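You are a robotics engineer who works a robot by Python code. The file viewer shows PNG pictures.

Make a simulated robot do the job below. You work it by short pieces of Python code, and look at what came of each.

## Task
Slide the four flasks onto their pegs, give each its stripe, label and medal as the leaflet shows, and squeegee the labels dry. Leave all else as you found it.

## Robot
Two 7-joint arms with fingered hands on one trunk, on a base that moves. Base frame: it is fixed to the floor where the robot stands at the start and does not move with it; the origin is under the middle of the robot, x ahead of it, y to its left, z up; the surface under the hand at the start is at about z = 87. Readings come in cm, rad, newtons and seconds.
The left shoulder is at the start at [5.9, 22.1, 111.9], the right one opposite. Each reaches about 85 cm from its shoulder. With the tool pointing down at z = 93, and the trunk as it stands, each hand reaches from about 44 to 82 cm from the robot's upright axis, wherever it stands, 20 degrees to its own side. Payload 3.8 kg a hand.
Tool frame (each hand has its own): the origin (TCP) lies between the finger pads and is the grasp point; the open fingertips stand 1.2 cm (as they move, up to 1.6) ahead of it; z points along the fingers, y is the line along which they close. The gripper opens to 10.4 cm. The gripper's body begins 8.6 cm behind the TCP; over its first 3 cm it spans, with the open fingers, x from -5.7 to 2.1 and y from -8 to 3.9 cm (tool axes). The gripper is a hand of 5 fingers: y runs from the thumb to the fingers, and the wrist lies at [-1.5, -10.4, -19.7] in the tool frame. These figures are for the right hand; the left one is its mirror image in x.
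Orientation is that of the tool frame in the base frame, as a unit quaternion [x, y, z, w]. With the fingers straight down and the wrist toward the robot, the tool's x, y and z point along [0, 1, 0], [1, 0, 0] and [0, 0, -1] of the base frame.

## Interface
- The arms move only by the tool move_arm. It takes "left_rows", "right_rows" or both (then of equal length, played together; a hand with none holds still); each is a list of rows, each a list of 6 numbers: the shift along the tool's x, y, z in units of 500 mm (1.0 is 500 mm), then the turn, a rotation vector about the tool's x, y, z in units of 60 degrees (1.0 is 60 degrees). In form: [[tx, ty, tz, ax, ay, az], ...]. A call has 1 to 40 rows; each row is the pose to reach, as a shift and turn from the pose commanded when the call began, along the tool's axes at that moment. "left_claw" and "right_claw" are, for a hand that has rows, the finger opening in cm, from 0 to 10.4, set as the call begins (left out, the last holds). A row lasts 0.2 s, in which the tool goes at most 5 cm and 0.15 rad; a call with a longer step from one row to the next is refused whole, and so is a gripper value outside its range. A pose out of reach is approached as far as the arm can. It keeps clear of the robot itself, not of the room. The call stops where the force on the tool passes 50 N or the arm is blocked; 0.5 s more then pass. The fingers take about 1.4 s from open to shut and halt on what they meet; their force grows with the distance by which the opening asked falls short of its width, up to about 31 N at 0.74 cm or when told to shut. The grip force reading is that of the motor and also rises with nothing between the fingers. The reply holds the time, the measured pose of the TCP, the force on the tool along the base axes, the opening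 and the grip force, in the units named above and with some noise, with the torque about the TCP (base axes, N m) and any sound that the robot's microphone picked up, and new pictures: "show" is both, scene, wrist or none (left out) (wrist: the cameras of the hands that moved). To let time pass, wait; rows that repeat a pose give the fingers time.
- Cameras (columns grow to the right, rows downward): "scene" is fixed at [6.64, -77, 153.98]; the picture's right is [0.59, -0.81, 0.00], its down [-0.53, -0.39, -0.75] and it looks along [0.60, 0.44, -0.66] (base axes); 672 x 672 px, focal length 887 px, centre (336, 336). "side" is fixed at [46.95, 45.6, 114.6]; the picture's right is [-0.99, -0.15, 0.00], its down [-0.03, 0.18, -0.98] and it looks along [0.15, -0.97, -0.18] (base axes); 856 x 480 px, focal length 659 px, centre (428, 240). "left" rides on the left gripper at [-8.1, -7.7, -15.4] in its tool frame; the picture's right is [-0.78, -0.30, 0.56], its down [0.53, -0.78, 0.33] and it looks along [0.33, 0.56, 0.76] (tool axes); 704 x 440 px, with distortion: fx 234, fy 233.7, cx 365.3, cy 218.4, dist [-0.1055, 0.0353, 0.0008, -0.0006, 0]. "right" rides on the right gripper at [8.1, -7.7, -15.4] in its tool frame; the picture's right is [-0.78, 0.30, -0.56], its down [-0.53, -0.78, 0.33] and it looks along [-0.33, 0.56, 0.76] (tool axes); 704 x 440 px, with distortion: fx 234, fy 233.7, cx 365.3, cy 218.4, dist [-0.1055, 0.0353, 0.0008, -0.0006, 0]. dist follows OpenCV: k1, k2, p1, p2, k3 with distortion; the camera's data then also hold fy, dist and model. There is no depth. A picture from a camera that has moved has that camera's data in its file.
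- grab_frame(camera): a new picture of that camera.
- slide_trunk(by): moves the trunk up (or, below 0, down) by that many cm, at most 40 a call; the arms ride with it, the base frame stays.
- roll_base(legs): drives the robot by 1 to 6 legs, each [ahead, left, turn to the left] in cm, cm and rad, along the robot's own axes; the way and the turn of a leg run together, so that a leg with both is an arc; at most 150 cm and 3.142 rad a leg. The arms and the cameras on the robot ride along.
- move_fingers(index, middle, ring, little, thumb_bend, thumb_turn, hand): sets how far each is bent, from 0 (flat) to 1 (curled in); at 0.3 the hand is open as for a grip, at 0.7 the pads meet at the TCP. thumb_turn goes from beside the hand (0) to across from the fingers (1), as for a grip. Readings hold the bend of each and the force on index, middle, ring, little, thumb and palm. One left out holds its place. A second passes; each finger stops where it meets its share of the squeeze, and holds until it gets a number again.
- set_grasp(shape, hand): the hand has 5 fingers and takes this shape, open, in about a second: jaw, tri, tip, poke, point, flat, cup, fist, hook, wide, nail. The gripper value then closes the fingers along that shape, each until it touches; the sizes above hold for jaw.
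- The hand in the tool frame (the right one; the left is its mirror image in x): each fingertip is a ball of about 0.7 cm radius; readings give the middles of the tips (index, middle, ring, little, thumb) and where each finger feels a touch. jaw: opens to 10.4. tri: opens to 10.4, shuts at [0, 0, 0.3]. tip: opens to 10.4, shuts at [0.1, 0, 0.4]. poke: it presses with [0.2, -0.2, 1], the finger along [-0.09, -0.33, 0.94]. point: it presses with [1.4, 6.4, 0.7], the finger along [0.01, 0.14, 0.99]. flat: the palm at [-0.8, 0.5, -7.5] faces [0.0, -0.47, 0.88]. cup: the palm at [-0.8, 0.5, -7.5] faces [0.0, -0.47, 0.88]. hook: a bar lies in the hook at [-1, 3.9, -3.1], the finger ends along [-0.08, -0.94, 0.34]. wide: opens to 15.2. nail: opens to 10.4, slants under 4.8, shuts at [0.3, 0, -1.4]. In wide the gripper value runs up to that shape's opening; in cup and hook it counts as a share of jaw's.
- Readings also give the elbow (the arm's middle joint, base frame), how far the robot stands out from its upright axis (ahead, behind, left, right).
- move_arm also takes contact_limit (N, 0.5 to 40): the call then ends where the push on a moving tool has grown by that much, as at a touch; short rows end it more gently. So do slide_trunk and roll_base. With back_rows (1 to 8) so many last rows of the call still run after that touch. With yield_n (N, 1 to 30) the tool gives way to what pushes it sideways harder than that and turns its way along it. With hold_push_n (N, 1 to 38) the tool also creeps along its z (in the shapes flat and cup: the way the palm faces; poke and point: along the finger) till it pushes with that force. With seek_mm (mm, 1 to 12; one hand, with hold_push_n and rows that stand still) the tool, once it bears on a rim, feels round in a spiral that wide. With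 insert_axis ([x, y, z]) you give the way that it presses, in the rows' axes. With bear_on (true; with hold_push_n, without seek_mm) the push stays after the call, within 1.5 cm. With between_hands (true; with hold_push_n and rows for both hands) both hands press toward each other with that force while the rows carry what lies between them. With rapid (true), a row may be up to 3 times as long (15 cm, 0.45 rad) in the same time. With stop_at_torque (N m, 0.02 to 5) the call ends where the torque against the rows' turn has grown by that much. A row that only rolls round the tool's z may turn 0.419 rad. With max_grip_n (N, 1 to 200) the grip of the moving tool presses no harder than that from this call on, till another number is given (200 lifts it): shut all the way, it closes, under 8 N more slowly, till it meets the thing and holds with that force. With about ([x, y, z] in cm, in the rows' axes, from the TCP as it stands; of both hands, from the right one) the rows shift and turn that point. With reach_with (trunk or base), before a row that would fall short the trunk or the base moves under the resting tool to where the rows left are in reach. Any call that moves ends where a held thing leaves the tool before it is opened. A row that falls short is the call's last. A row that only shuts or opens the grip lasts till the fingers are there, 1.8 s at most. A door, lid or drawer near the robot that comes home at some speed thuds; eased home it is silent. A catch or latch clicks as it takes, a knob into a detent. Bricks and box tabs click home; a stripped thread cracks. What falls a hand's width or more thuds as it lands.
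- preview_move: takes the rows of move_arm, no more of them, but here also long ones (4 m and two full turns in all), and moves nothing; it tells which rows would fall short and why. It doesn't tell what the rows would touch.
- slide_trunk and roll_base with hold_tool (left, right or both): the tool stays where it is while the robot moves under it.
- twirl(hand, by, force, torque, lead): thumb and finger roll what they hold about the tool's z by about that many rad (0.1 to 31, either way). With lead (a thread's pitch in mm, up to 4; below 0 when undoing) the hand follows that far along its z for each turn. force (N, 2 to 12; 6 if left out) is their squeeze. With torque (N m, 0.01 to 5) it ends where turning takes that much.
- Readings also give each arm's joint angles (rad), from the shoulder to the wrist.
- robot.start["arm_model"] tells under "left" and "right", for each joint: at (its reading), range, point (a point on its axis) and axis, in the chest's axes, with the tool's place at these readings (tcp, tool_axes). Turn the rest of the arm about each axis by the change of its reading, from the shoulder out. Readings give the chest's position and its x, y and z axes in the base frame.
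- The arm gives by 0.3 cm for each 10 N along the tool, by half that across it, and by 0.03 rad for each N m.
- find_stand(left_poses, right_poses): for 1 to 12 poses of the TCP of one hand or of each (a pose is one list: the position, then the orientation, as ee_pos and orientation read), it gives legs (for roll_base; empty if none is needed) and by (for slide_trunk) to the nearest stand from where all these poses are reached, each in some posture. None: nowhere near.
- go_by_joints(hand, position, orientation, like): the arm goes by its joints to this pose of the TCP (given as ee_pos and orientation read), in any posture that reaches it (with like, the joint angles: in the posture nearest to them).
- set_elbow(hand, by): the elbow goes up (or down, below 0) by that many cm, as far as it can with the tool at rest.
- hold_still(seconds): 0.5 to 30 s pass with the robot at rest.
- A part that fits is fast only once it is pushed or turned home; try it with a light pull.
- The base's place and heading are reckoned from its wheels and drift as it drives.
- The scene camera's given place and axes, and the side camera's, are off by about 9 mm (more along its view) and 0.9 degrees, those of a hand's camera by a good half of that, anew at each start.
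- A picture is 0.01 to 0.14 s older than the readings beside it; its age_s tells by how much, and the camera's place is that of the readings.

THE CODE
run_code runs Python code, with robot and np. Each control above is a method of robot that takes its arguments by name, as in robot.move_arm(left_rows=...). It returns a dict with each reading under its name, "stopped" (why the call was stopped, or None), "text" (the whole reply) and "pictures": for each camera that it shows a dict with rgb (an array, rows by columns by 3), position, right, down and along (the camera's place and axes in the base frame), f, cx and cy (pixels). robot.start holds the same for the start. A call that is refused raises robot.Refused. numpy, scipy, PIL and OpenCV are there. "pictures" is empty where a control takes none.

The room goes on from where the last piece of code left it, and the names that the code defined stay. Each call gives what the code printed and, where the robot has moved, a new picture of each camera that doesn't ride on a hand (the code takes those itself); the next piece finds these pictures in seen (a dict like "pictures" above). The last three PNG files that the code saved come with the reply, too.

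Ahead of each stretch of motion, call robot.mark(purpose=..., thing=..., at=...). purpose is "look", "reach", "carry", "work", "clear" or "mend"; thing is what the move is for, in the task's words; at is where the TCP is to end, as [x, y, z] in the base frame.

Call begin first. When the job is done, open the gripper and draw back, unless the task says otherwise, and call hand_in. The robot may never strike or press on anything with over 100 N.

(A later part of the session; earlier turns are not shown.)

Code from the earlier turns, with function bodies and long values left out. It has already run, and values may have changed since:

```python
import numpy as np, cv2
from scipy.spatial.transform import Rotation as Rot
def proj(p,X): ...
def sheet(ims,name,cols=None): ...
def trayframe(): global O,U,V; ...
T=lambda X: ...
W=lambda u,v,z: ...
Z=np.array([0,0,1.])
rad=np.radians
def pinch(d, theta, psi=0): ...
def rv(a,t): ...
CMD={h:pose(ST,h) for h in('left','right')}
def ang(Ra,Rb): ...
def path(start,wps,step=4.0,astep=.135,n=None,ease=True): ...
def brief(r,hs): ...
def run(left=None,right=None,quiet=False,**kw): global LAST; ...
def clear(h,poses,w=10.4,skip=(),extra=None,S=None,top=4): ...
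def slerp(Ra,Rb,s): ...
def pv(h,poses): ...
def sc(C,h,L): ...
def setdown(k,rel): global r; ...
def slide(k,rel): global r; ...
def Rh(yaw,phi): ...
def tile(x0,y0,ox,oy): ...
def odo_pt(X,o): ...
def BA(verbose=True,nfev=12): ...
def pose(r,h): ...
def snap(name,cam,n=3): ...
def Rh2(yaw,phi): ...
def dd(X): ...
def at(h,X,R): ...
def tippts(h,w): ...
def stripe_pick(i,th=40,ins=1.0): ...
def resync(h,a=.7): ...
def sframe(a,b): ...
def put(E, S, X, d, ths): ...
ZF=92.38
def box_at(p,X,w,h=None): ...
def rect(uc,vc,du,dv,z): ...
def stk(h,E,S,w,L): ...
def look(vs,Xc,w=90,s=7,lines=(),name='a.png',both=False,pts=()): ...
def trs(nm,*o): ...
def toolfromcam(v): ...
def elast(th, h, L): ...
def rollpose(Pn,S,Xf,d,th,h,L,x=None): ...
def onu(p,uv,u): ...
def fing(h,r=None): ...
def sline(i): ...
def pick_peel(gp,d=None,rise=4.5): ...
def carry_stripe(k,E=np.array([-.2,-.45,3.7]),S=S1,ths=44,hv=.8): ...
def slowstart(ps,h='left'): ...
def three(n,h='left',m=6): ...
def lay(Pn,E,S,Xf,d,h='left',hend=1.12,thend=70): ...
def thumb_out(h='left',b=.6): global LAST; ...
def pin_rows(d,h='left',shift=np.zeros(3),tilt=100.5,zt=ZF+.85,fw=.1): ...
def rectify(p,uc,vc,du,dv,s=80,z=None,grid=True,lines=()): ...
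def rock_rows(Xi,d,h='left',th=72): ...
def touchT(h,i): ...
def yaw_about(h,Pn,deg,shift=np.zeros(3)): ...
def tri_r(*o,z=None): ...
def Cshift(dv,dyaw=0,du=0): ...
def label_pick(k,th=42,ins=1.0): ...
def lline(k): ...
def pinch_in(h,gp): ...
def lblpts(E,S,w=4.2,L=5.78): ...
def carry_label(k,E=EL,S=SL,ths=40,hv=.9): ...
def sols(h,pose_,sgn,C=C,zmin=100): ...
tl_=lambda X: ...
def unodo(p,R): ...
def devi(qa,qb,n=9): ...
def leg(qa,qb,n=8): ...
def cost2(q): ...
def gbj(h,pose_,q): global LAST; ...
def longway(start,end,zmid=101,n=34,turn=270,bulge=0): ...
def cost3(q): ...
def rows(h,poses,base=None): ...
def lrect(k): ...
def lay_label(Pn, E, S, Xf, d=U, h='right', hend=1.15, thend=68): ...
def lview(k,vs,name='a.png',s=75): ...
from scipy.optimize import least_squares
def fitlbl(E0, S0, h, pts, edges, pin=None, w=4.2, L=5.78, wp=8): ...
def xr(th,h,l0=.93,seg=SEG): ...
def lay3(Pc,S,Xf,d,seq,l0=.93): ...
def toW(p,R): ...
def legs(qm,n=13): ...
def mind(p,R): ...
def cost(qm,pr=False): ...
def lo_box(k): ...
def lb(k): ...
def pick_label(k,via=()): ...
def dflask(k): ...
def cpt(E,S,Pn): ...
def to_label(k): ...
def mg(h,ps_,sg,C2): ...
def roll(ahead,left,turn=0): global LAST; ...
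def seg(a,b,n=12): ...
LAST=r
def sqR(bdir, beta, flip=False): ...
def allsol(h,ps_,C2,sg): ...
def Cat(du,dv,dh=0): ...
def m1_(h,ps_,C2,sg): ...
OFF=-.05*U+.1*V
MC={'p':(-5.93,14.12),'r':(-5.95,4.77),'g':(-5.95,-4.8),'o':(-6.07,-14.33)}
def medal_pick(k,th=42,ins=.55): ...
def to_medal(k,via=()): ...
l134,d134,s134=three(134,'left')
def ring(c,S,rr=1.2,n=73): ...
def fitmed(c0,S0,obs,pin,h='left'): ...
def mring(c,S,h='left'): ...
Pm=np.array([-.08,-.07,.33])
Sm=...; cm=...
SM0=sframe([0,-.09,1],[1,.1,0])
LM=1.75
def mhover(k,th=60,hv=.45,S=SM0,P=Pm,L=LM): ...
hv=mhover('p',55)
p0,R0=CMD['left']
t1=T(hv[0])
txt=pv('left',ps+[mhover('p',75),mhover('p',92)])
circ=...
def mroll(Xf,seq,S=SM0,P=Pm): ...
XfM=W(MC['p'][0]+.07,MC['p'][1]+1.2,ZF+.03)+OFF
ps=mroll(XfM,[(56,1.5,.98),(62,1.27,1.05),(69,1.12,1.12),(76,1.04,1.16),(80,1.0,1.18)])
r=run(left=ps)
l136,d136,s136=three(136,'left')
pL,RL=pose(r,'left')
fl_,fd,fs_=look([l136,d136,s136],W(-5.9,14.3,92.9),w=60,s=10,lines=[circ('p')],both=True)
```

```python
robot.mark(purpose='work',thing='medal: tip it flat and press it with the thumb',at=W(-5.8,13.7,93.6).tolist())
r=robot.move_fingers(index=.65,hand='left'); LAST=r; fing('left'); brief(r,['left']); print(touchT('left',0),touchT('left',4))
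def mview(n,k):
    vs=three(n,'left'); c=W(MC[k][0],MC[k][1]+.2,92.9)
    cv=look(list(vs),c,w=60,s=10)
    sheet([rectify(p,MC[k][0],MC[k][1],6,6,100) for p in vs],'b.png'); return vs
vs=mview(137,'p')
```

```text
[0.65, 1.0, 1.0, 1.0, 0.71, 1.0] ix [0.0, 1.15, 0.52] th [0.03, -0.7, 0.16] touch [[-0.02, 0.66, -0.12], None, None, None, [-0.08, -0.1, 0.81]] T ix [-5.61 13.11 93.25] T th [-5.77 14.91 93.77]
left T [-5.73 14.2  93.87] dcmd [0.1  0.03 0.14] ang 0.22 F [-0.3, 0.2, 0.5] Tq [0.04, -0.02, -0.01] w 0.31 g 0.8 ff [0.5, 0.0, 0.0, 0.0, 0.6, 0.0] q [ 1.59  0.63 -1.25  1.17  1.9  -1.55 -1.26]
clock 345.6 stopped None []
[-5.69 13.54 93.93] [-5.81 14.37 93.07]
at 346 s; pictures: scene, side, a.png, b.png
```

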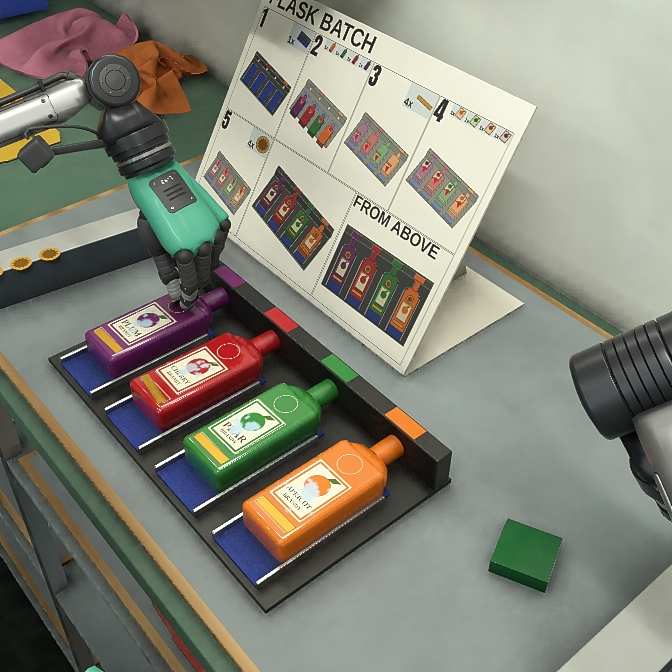

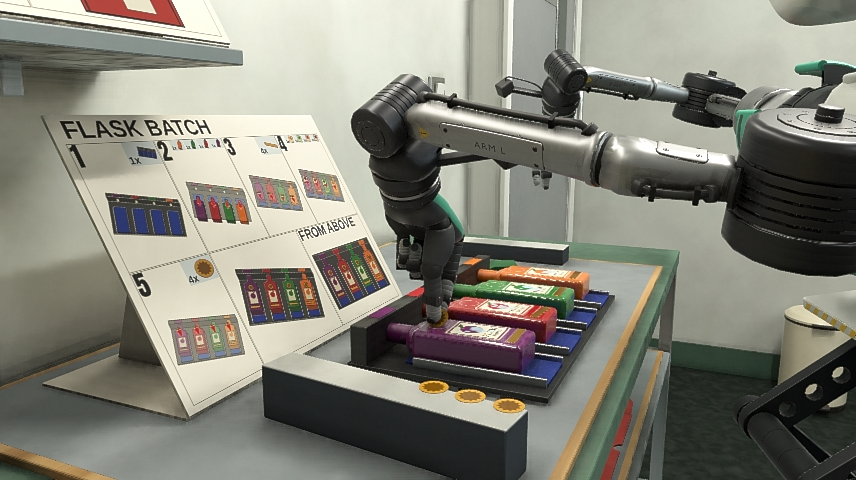

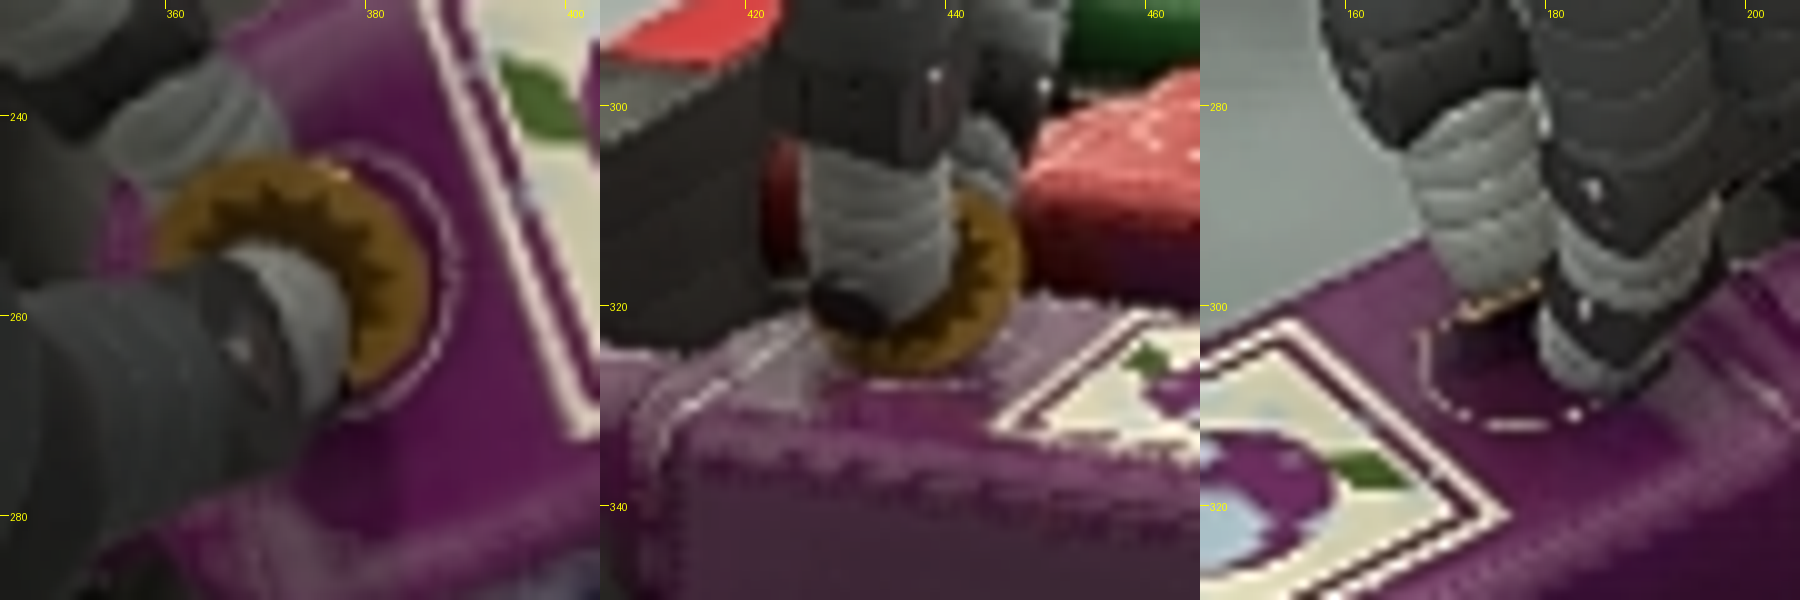

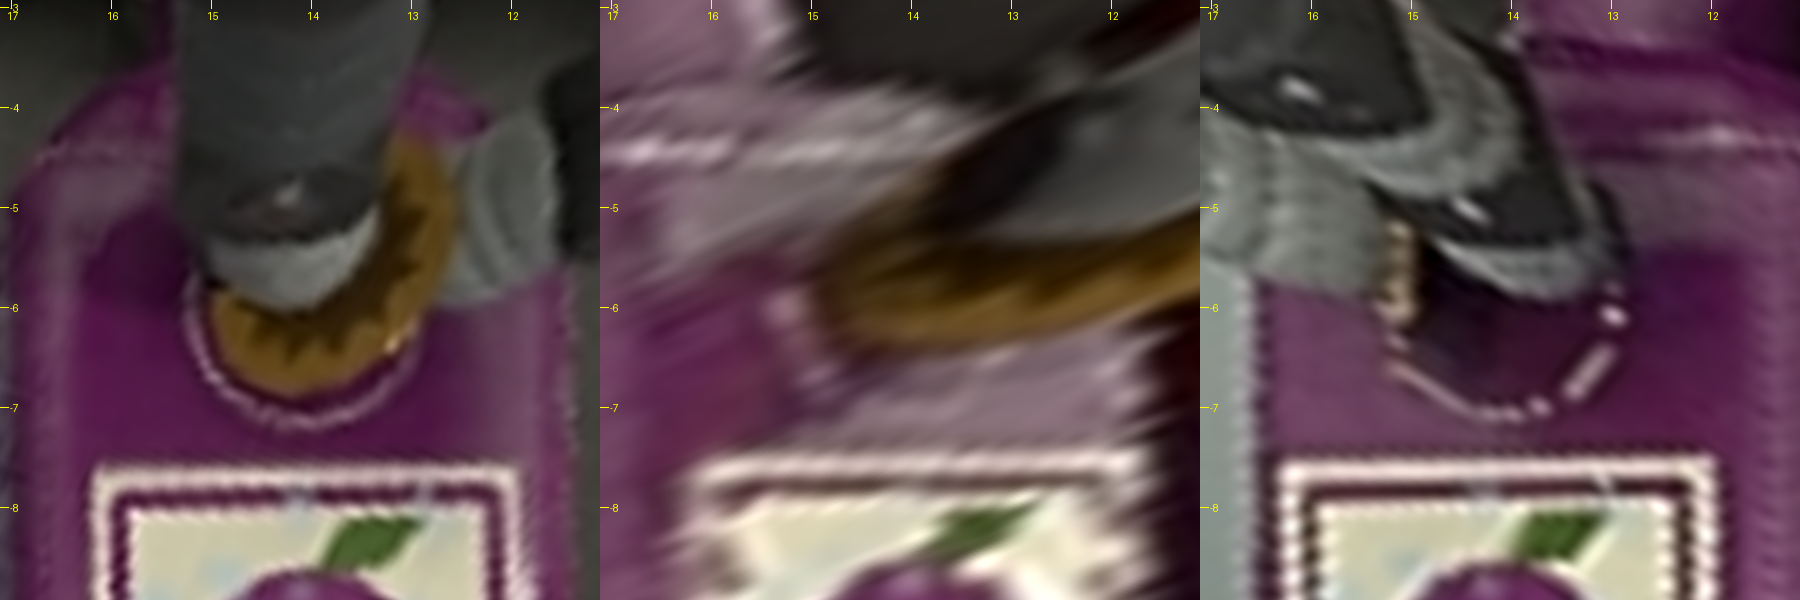

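```python
def rock(h,pt,deg,shift=np.zeros(3),d=V,base=None):
    p0,R0=base or CMD[h]; X=p0+R0@pt; R=rv(np.cross(Z,d),rad(deg))[0]@R0; return (X+shift-R@pt,R)
IX=np.array(LAST['left_fingertips'][0]); TH=np.array(LAST['left_fingertips'][4])
sh=.22*V-.08*U
ps=[rock('left',IX,0,sh),rock('left',IX,5,sh),rock('left',IX,11,sh-.05*V)]
r=run(left=ps); fing('left'); print(touchT('left',0),touchT('left',4))
vs=mview(138,'p')
```

```text
left T [-5.85 14.32 93.66] dcmd [ 0.03 -0.11  0.15] ang 0.18 F [-0.2, 0.5, 2.5] Tq [0.03, 0.02, 0.02] w 0.55 g 1.8 ff [0.9, 0.0, 0.0, 0.1, 2.6, 0.0] q [ 1.55  0.64 -1.22  1.07  2.06 -1.57 -1.37]
clock 346.7 stopped None []
[0.63, 1.0, 1.0, 1.0, 0.71, 1.0] ix [-0.17, 1.36, 0.56] th [0.03, -0.7, 0.16] touch [[-0.14, 0.84, -0.09], None, None, None, [-0.05, -0.28, 0.79]] T ix [-5.87 12.9  93.25] T th [-5.89 15.   93.43]
[-5.9  13.48 93.84] [-5.92 14.51 92.84]
at 347 s; pictures: scene, side, a.png, b.png
```

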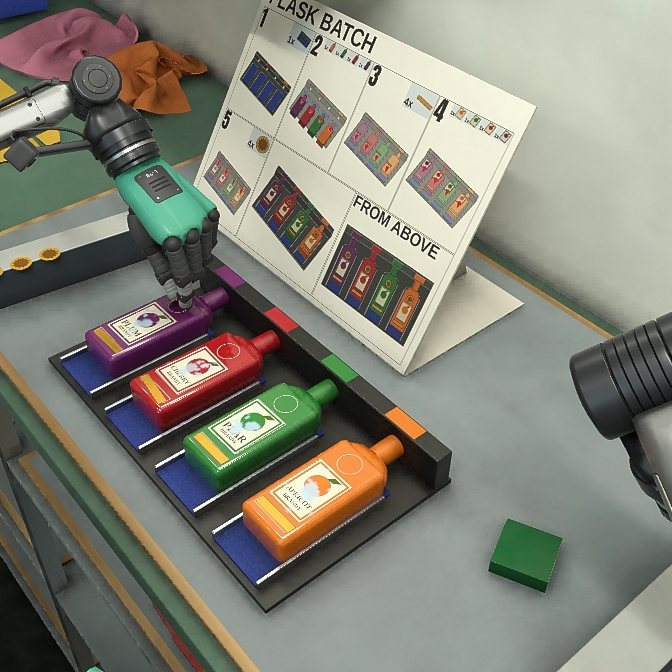

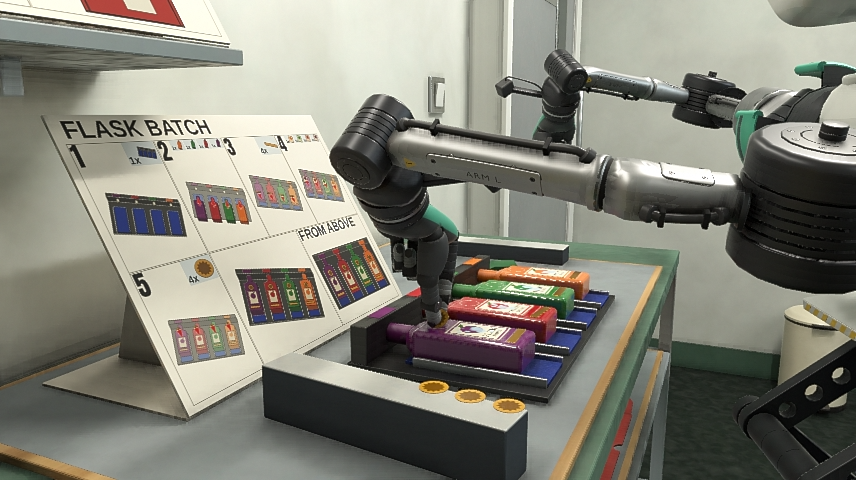

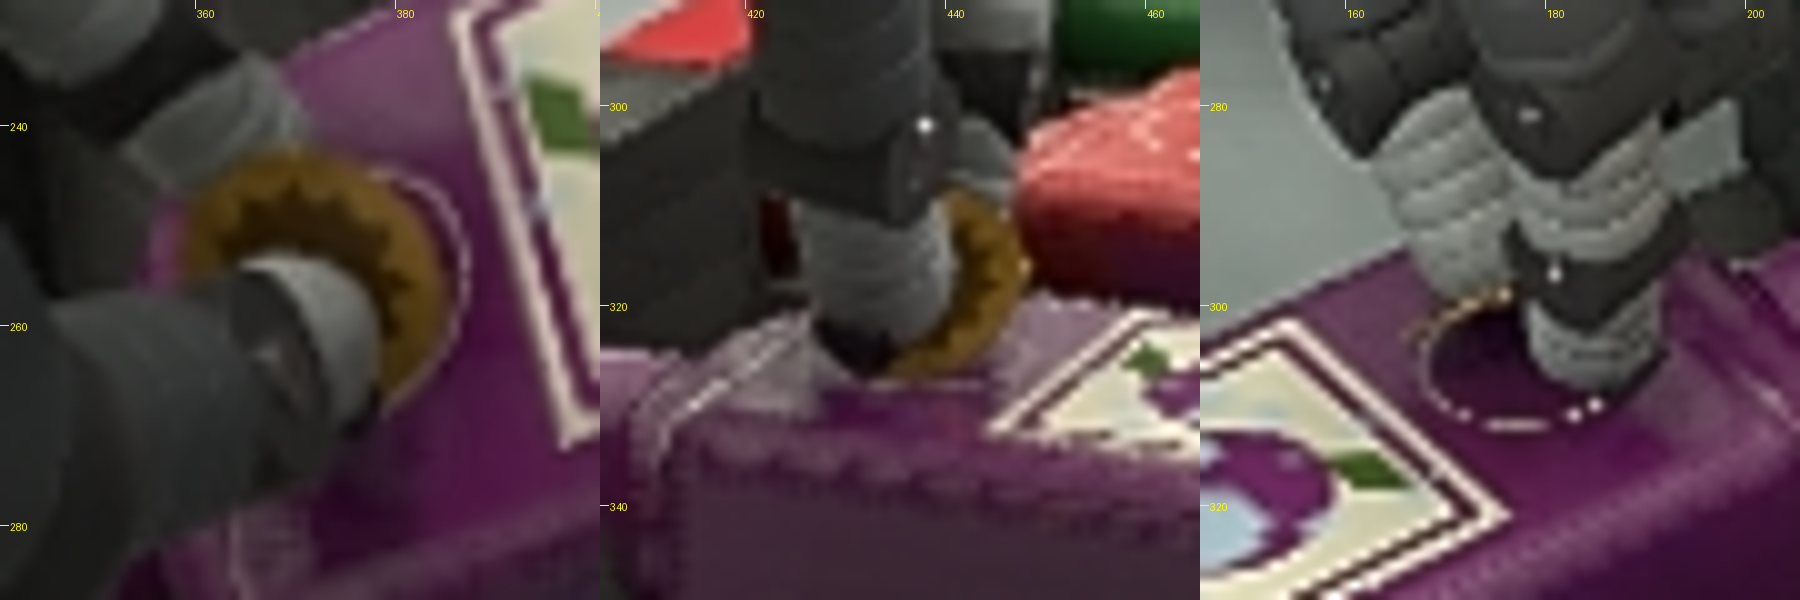

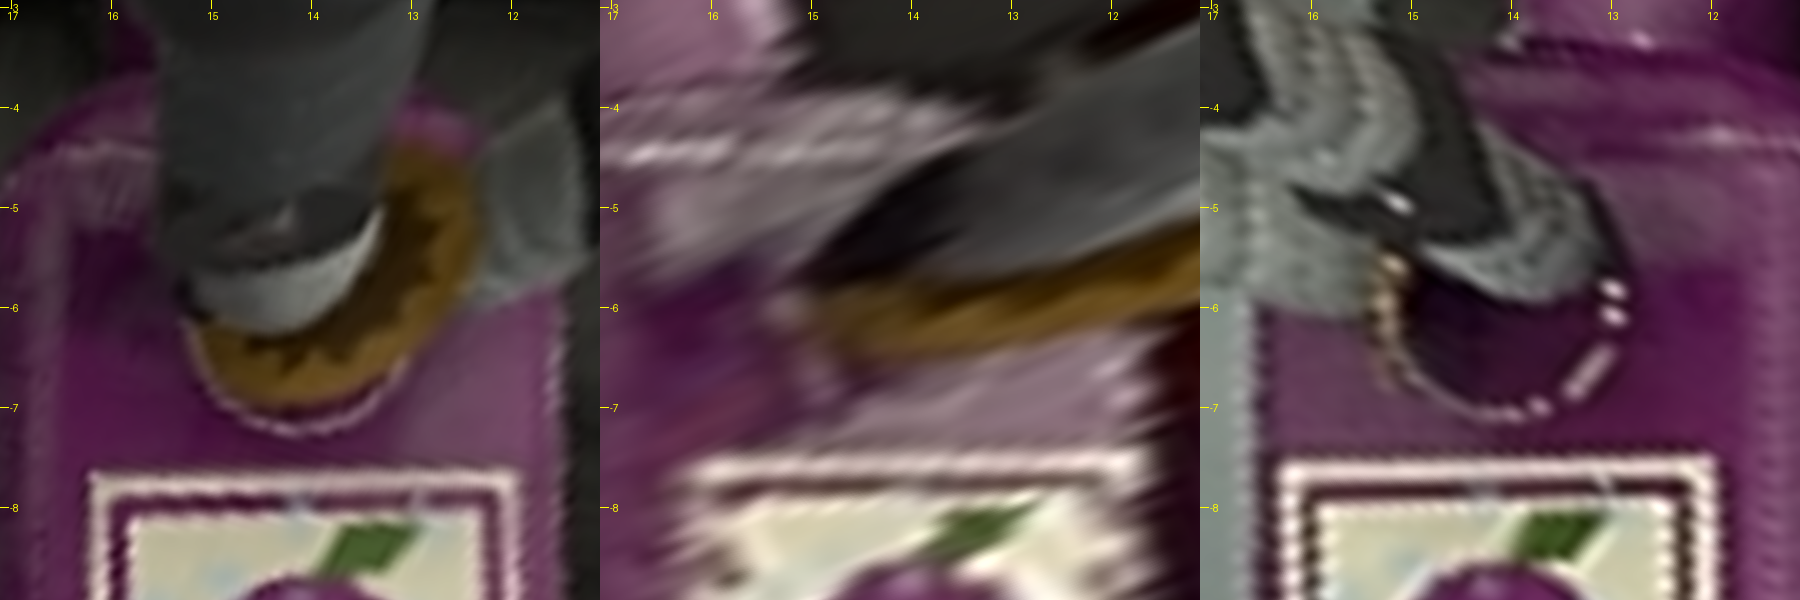

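```python
robot.mark(purpose='mend',thing='medal: thumb higher on it',at=W(-5.85,13.9,93.8).tolist())
IX=np.array(LAST['left_fingertips'][0])
ps=[rock('left',IX,-6,.1*Z-.1*V),rock('left',IX,-13,.18*Z-.45*V)]
r=run(left=ps,quiet=True); fing('left')
r=robot.move_fingers(index=.685,hand='left'); LAST=r; fing('left'); brief(r,['left']); print(touchT('left',0),touchT('left',4))
vs=mview(139,'p')
```

```text
(resynced left )
[0.67, 1.0, 1.0, 1.0, 0.71, 1.0] ix [-0.12, 0.9, 0.38] th [0.05, -0.69, 0.24] touch [[0.0, 0.46, -0.08], None, None, None, None] T ix [-5.79 13.14 93.63] T th [-5.78 14.72 93.93]
[0.68, 1.0, 1.0, 1.0, 0.71, 1.0] ix [-0.43, 0.89, 0.41] th [0.05, -0.69, 0.24] touch [[-0.29, 0.39, -0.11], None, None, None, None] T ix [-6.11 13.12 93.58] T th [-5.79 14.72 93.91]
left T [-5.77 14.01 94.08] dcmd [-0.01 -0.   -0.02] ang 0.0 F [0.4, -0.9, -0.5] Tq [-0.02, 0.02, 0.0] w 0.11 g 0.3 ff [0.5, 0.0, 0.1, 0.1, 0.2, 0.0] q [ 1.62  0.63 -1.28  1.18  1.91 -1.55 -1.25]
clock 349.5 stopped None []
[-6.02 13.58 94.15] None
at 351 s; pictures: scene, side, a.png, b.png
```

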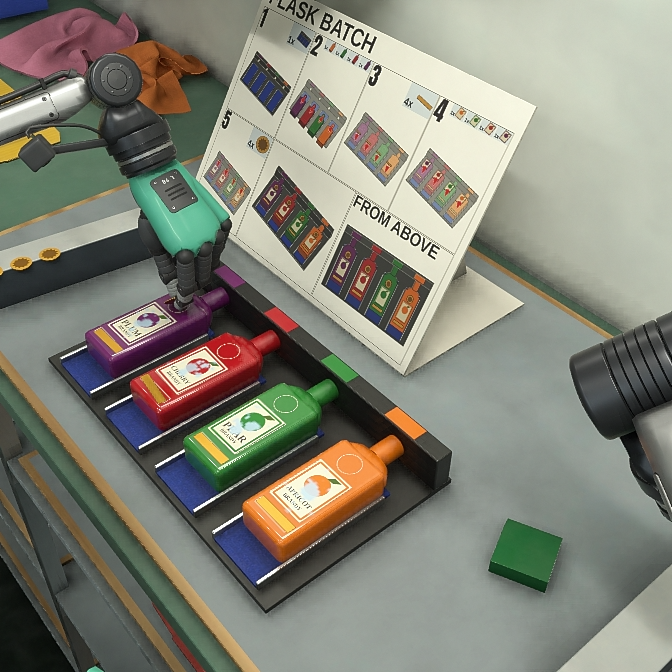

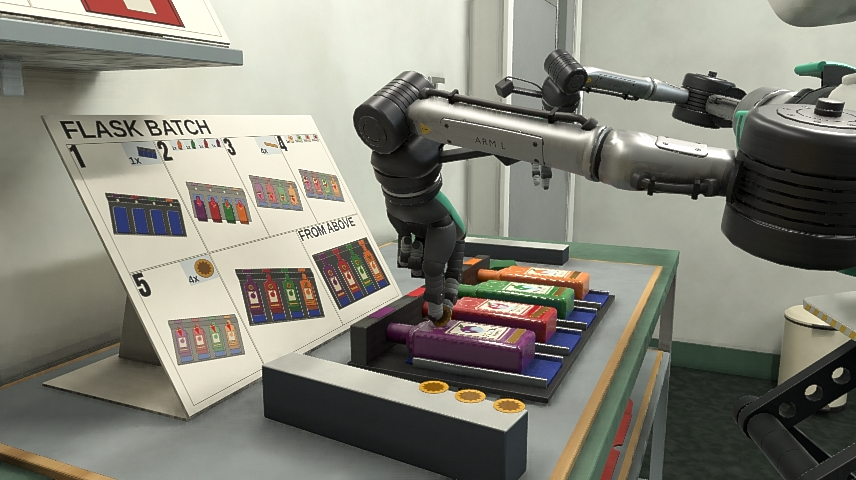

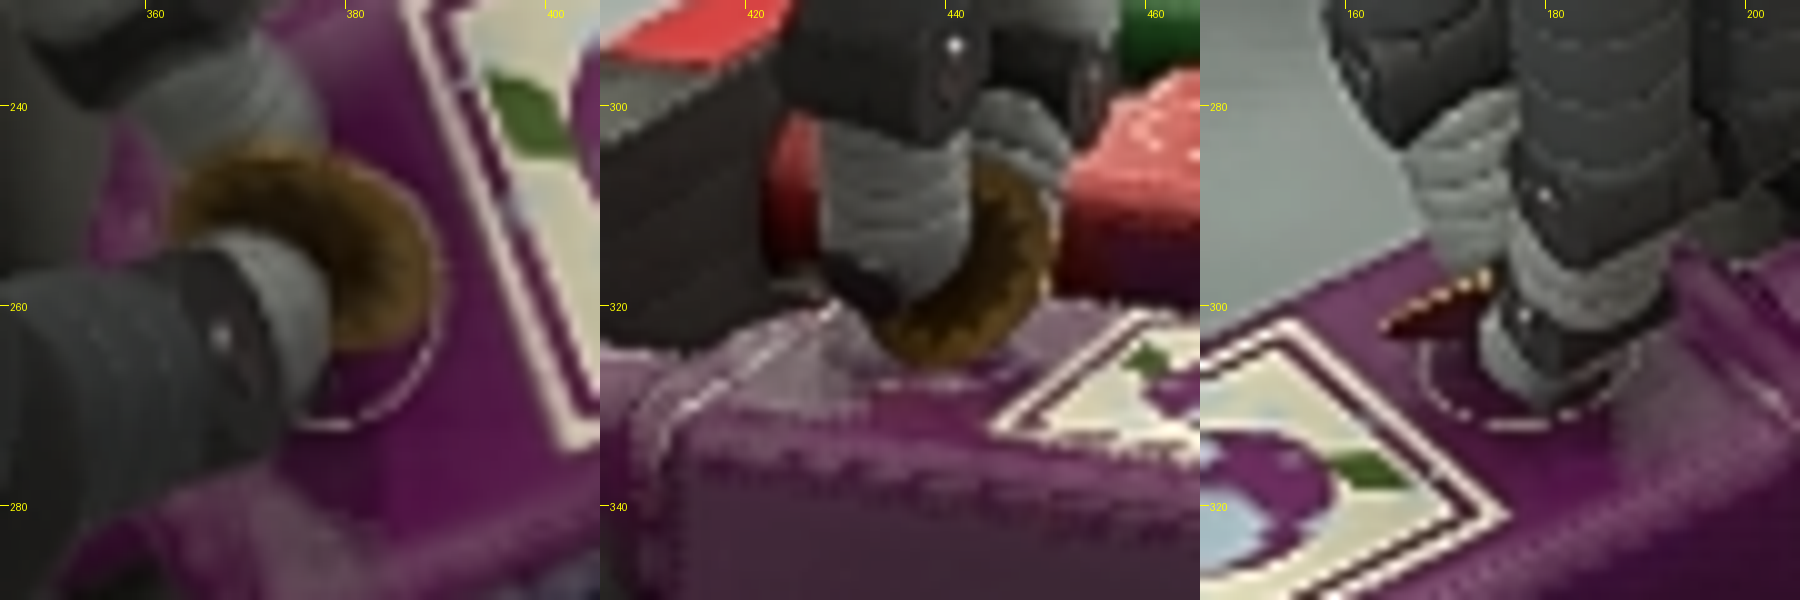

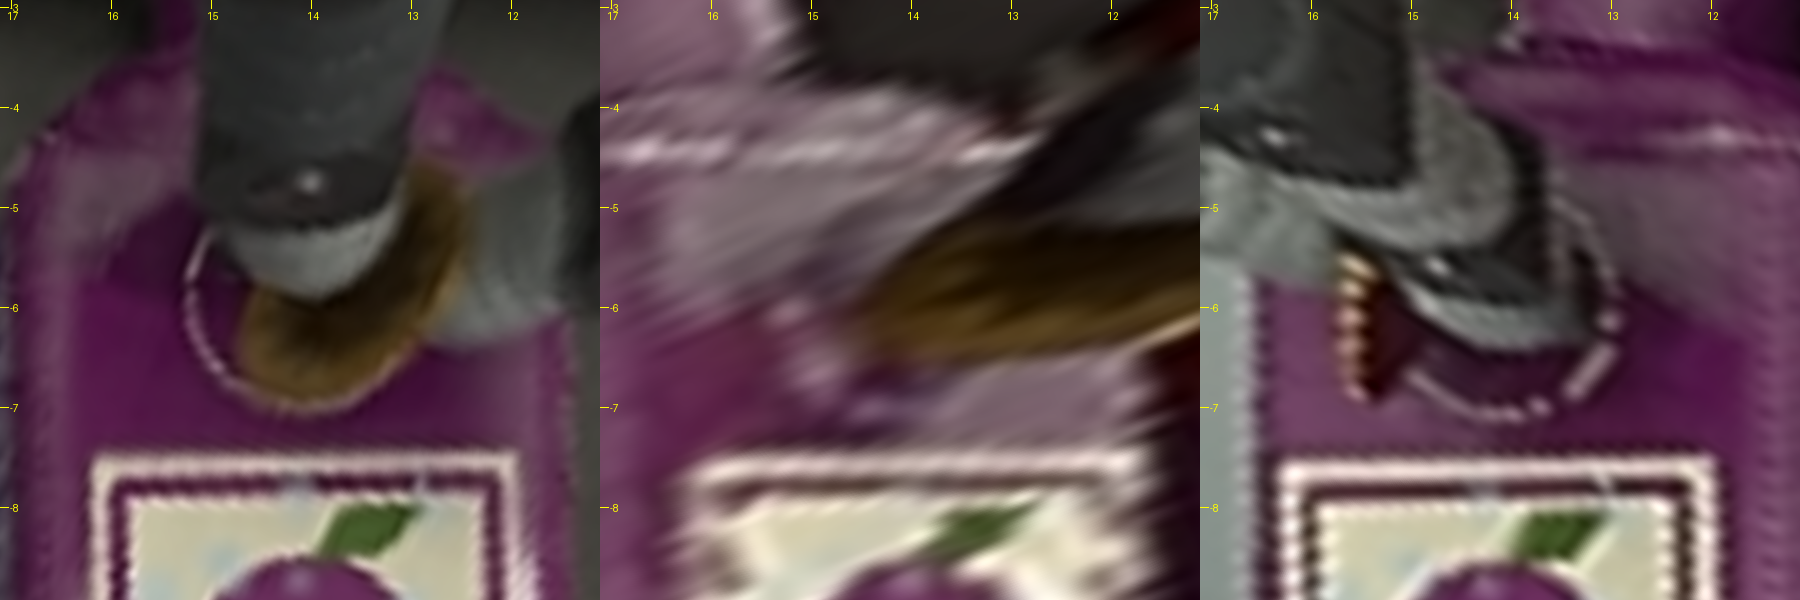

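```python
print(LAST['stopped'])
resync('left',.5); p0,R0=CMD['left']
tgt=rock('left',np.array([0,0,.3]),-8,.75*Z+.25*V)
r=run(left=[(p0+.4*Z,slerp(R0,tgt[1],.4)),tgt,tgt,tgt],left_claw=0,max_grip_n=6); fing('left')
l140,d140,s140=three(140,'left'); pL,RL=pose(r,'left')
fl_,fd,fs_=look([l140,d140,s140],pL+RL@np.array([0,-.2,1.2]),w=60,s=10,lines=[mring(Pm+.55*SM0[:,2],SM0),circ('p')],both=True)
```

```text
None
left T [-5.85 14.16 94.71] dcmd [-0.09 -0.03 -0.12] ang 0.31 F [-1.0, 0.6, 0.1] Tq [0.0, 0.02, 0.02] w 0.21 g 6.1 ff [4.1, 0.1, 0.0, 0.0, 4.0, 0.0] q [ 1.67  0.62 -1.32  1.23  1.82 -1.56 -1.18]
clock 352.0 stopped None []
[0.7, 1.0, 1.0, 1.0, 0.71, 1.0] ix [-0.12, 0.54, 0.29] th [0.09, -0.46, 0.2] touch [[-0.09, 0.22, 0.36], None, None, None, [-0.18, 0.12, 0.31]] T ix [-5.91 13.7  94.3 ] T th [-5.8  14.66 94.62]
at 352 s; pictures: scene, side, a.png
```

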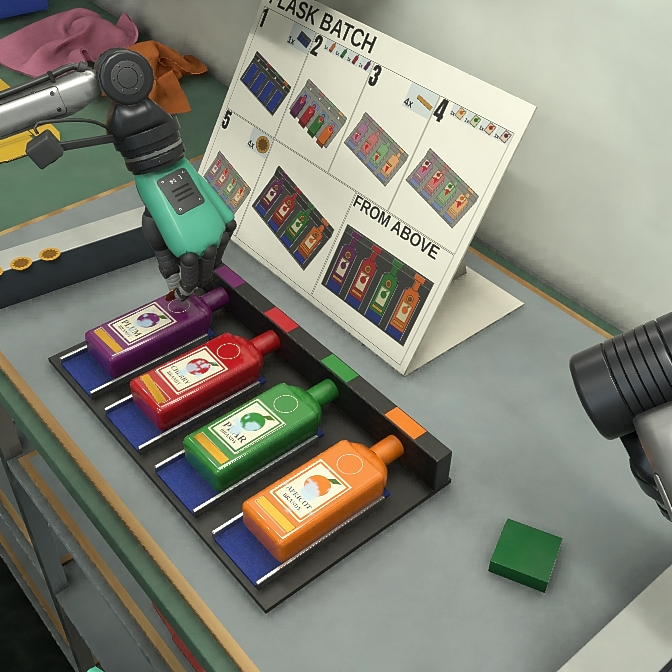

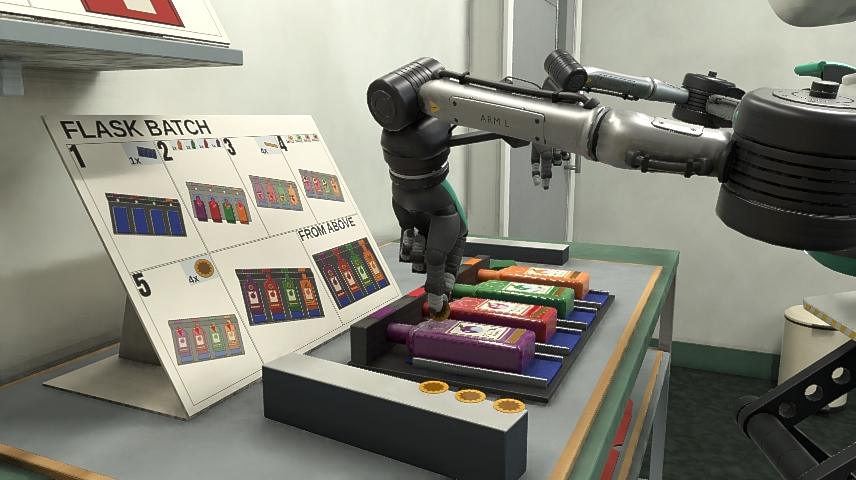

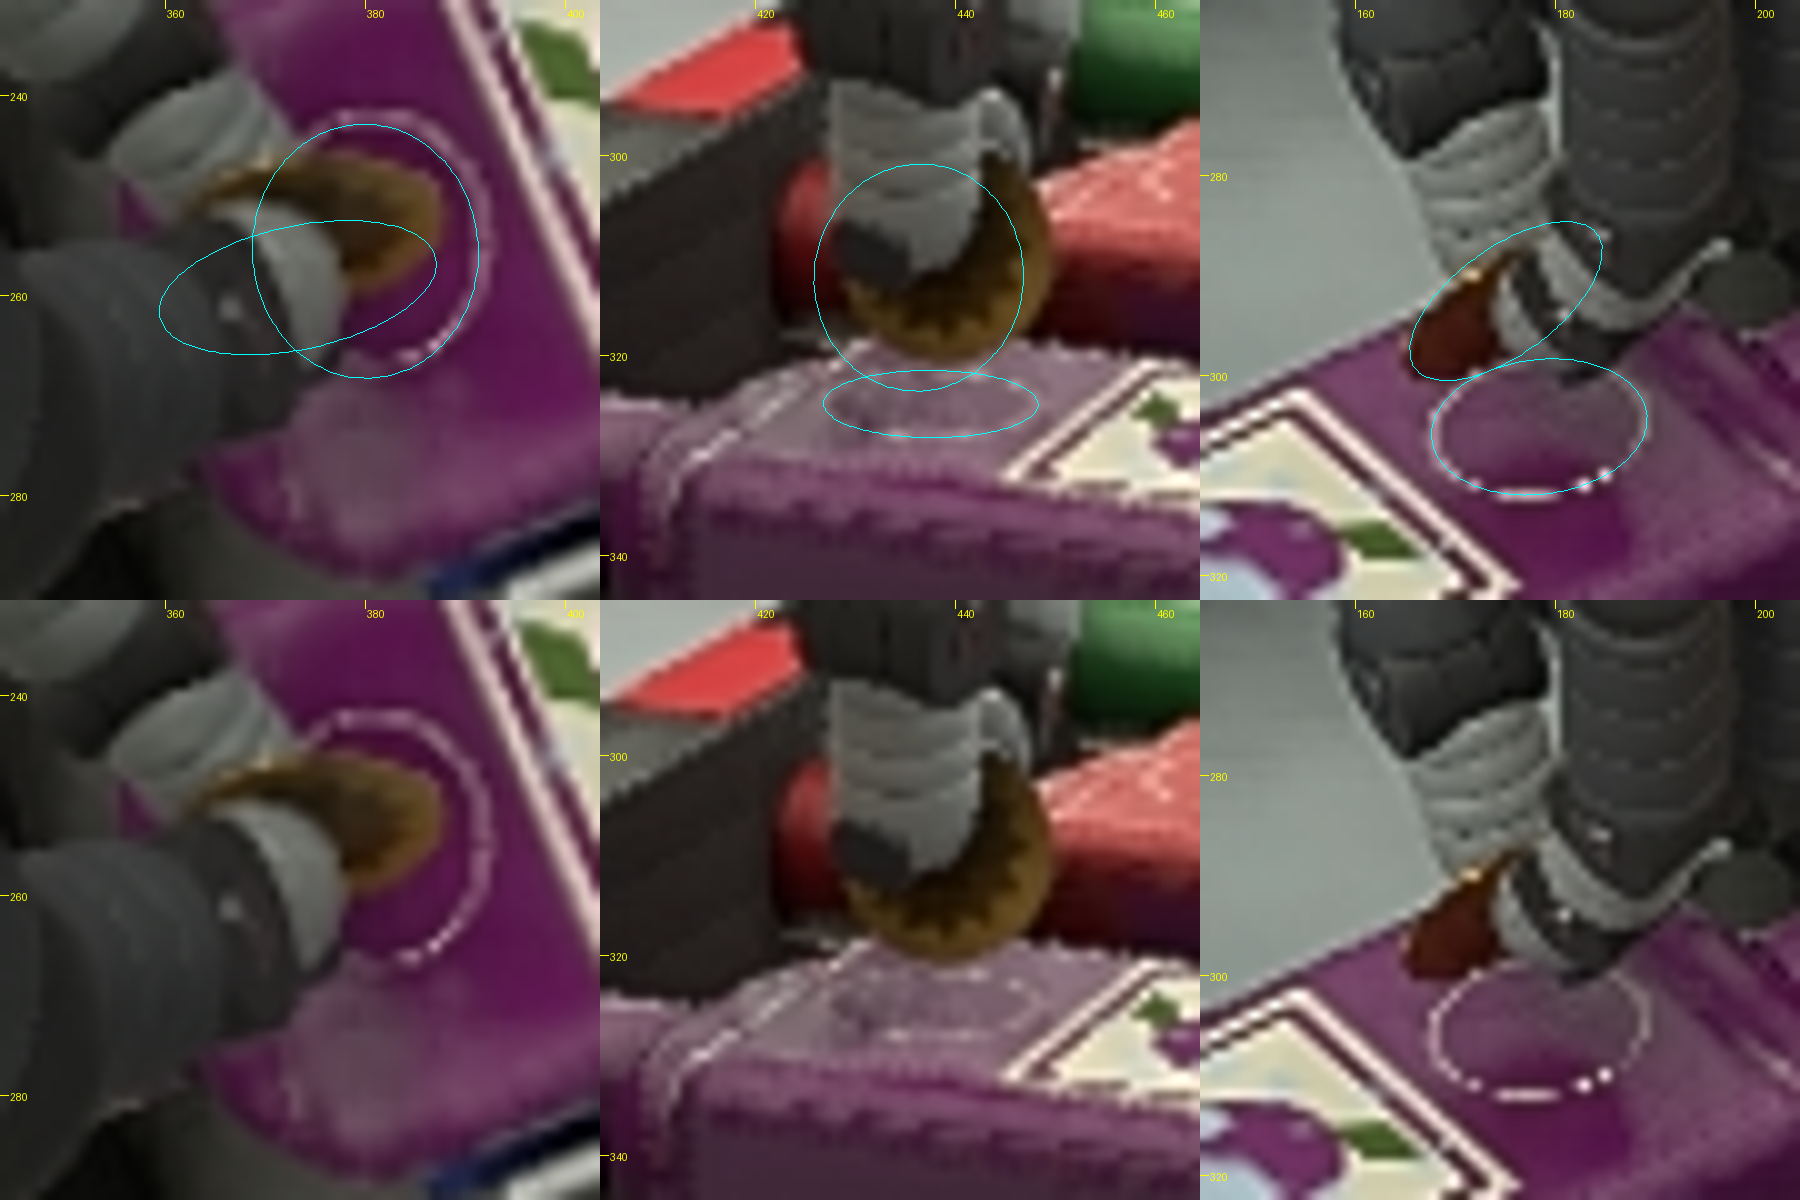

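```python
Pm2=np.array([-.1,.12,.32])
cm,Sm=fitmed(np.array([-.3,.05,.8]),SM0,[(l140,[fl_(*x) for x in ((260,762),(350,753),(420,770),(442,820),(405,870),(350,893))]),(d140,[fd(*x) for x in ((843,880),(880,940),(945,962),(1010,935),(1050,860),(1035,790),(995,755))]),(s140,[fs_(*x) for x in ((1407,940),(1415,975),(1470,972),(1470,875))])],Pm2)
look([l140,d140,s140],pL+RL@np.array([0,-.2,1.2]),w=60,s=10,lines=[mring(cm,Sm)]);
```

```text
res [ 0.6  0.5  1.2  0.8  0.1  0.9  0.5  0.2  0.1  0.7  0.9  0.9  0.9  0.7  0.5  0.4  0.3 -0.6 -0.   0.  -0.1  0.1 -0.1]
c [-0.35  0.13  0.57] b [1.   0.05 0.  ] a [ 0.01 -0.18  0.98] pinch->centre 0.24 side 0.25 T [-6.17 14.13 94.11]
at 352 s; pictures: a.png
```

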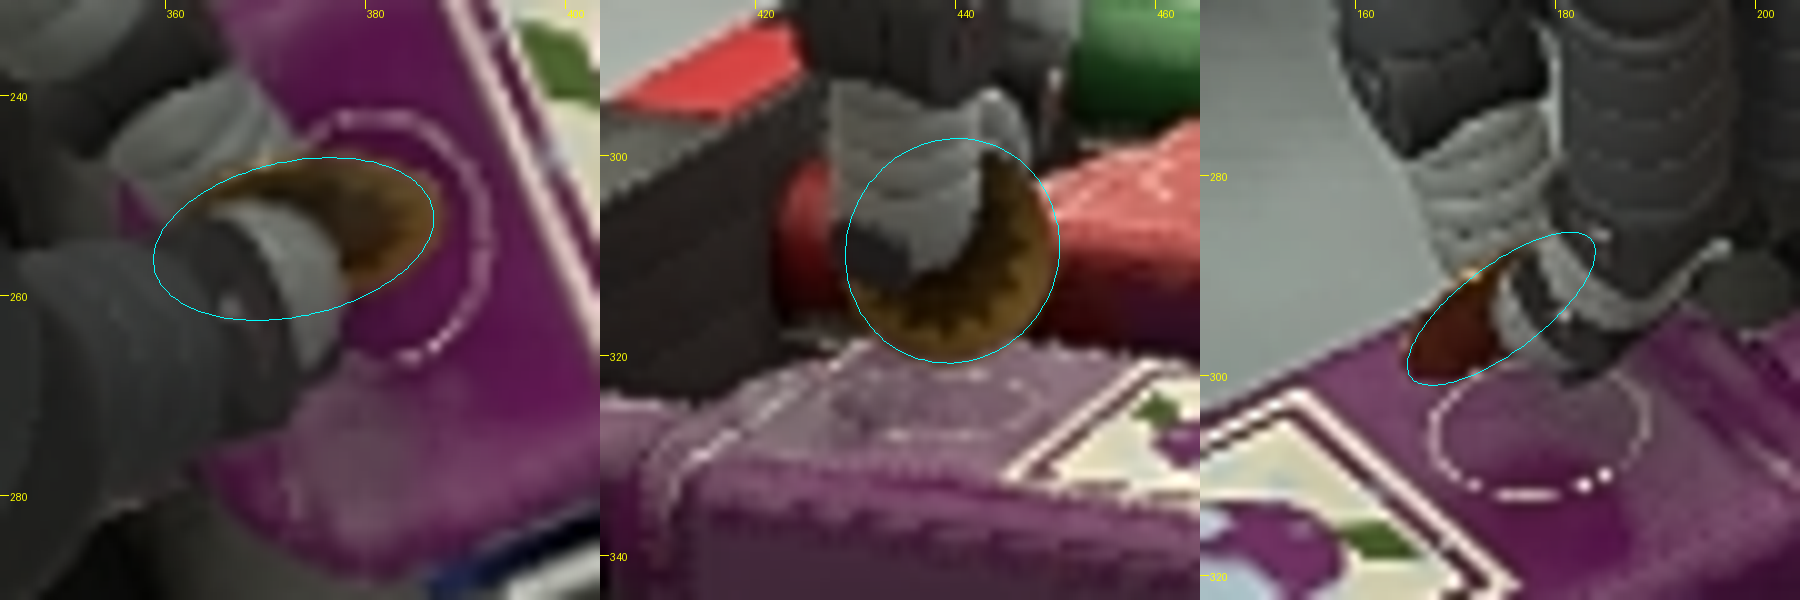

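```python
def mlay(k,c,S,seq,th0=55,dX=np.zeros(3),skip=0):
    TH=np.array(LAST['left_fingertips'][4]); E=c+1.2*S[:,2]; Xf=W(MC[k][0],MC[k][1]+1.2,ZF+.03)+OFF+dX
    p1,R1=put(E,S,Xf,V,th0); ps=[(p1+.3*Z,R1),(p1,R1)]; t0=np.degrees(np.arctan2(-R1[2,2],R1[:,2]@V)); X0=p1+R1@TH; print('tool',round(t0,1),'thumb rel',(T(X0)-T(Xf)).round(2))
    for th,dv,hh in seq:
        R=rv(np.cross(Z,V),rad(th-t0))[0]@R1; X=W(T(X0)[0],T(Xf)[1]+dv,Xf[2]+hh); ps.append((X-R@TH,R))
    return ps[skip:]
resync('left',.6)
ps=mlay('p',cm,Sm,[(73,-.38,1.35),(81,-.4,1.1),(88,-.4,.9),(90,-.4,.85)],dX=-.05*V)
p0,R0=CMD['left']; print(ang(R0,ps[0][1])); 
if ang(R0,ps[0][1])>.14: ps=[((p0+ps[0][0])/2,slerp(R0,ps[0][1],.5))]+ps
robot.mark(purpose='work',thing='medal: tip it flat and press it with the thumb',at=ps[-1][0].tolist())
r=run(left=ps); fing('left'); print(touchT('left',0),touchT('left',4))
vs=mview(141,'p')
```

```text
tool 65.2 thumb rel [ 0.41 -0.29  1.58]
0.20523159255624193
left T [-5.76 14.49 93.67] dcmd [-0.12  0.01  0.21] ang 0.33 F [0.1, 0.9, 5.7] Tq [0.01, 0.02, -0.02] w 0.11 g 5.6 ff [4.4, 0.0, 0.1, 0.1, 8.1, 0.0] q [ 1.59  0.61 -1.25  1.07  1.98 -1.6  -1.37]
clock 353.7 stopped None []
[0.7, 1.0, 1.0, 1.0, 0.72, 1.0] ix [-0.1, 0.71, 0.39] th [0.09, -0.39, 0.23] touch [[-0.05, 0.68, -0.42], None, None, None, [-0.13, 0.05, 0.53]] T ix [-5.82 13.78 93.28] T th [-5.69 14.88 93.44]
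[-5.78 13.8  94.09] [-5.88 14.43 93.14]
at 354 s; pictures: scene, side, a.png, b.png
```

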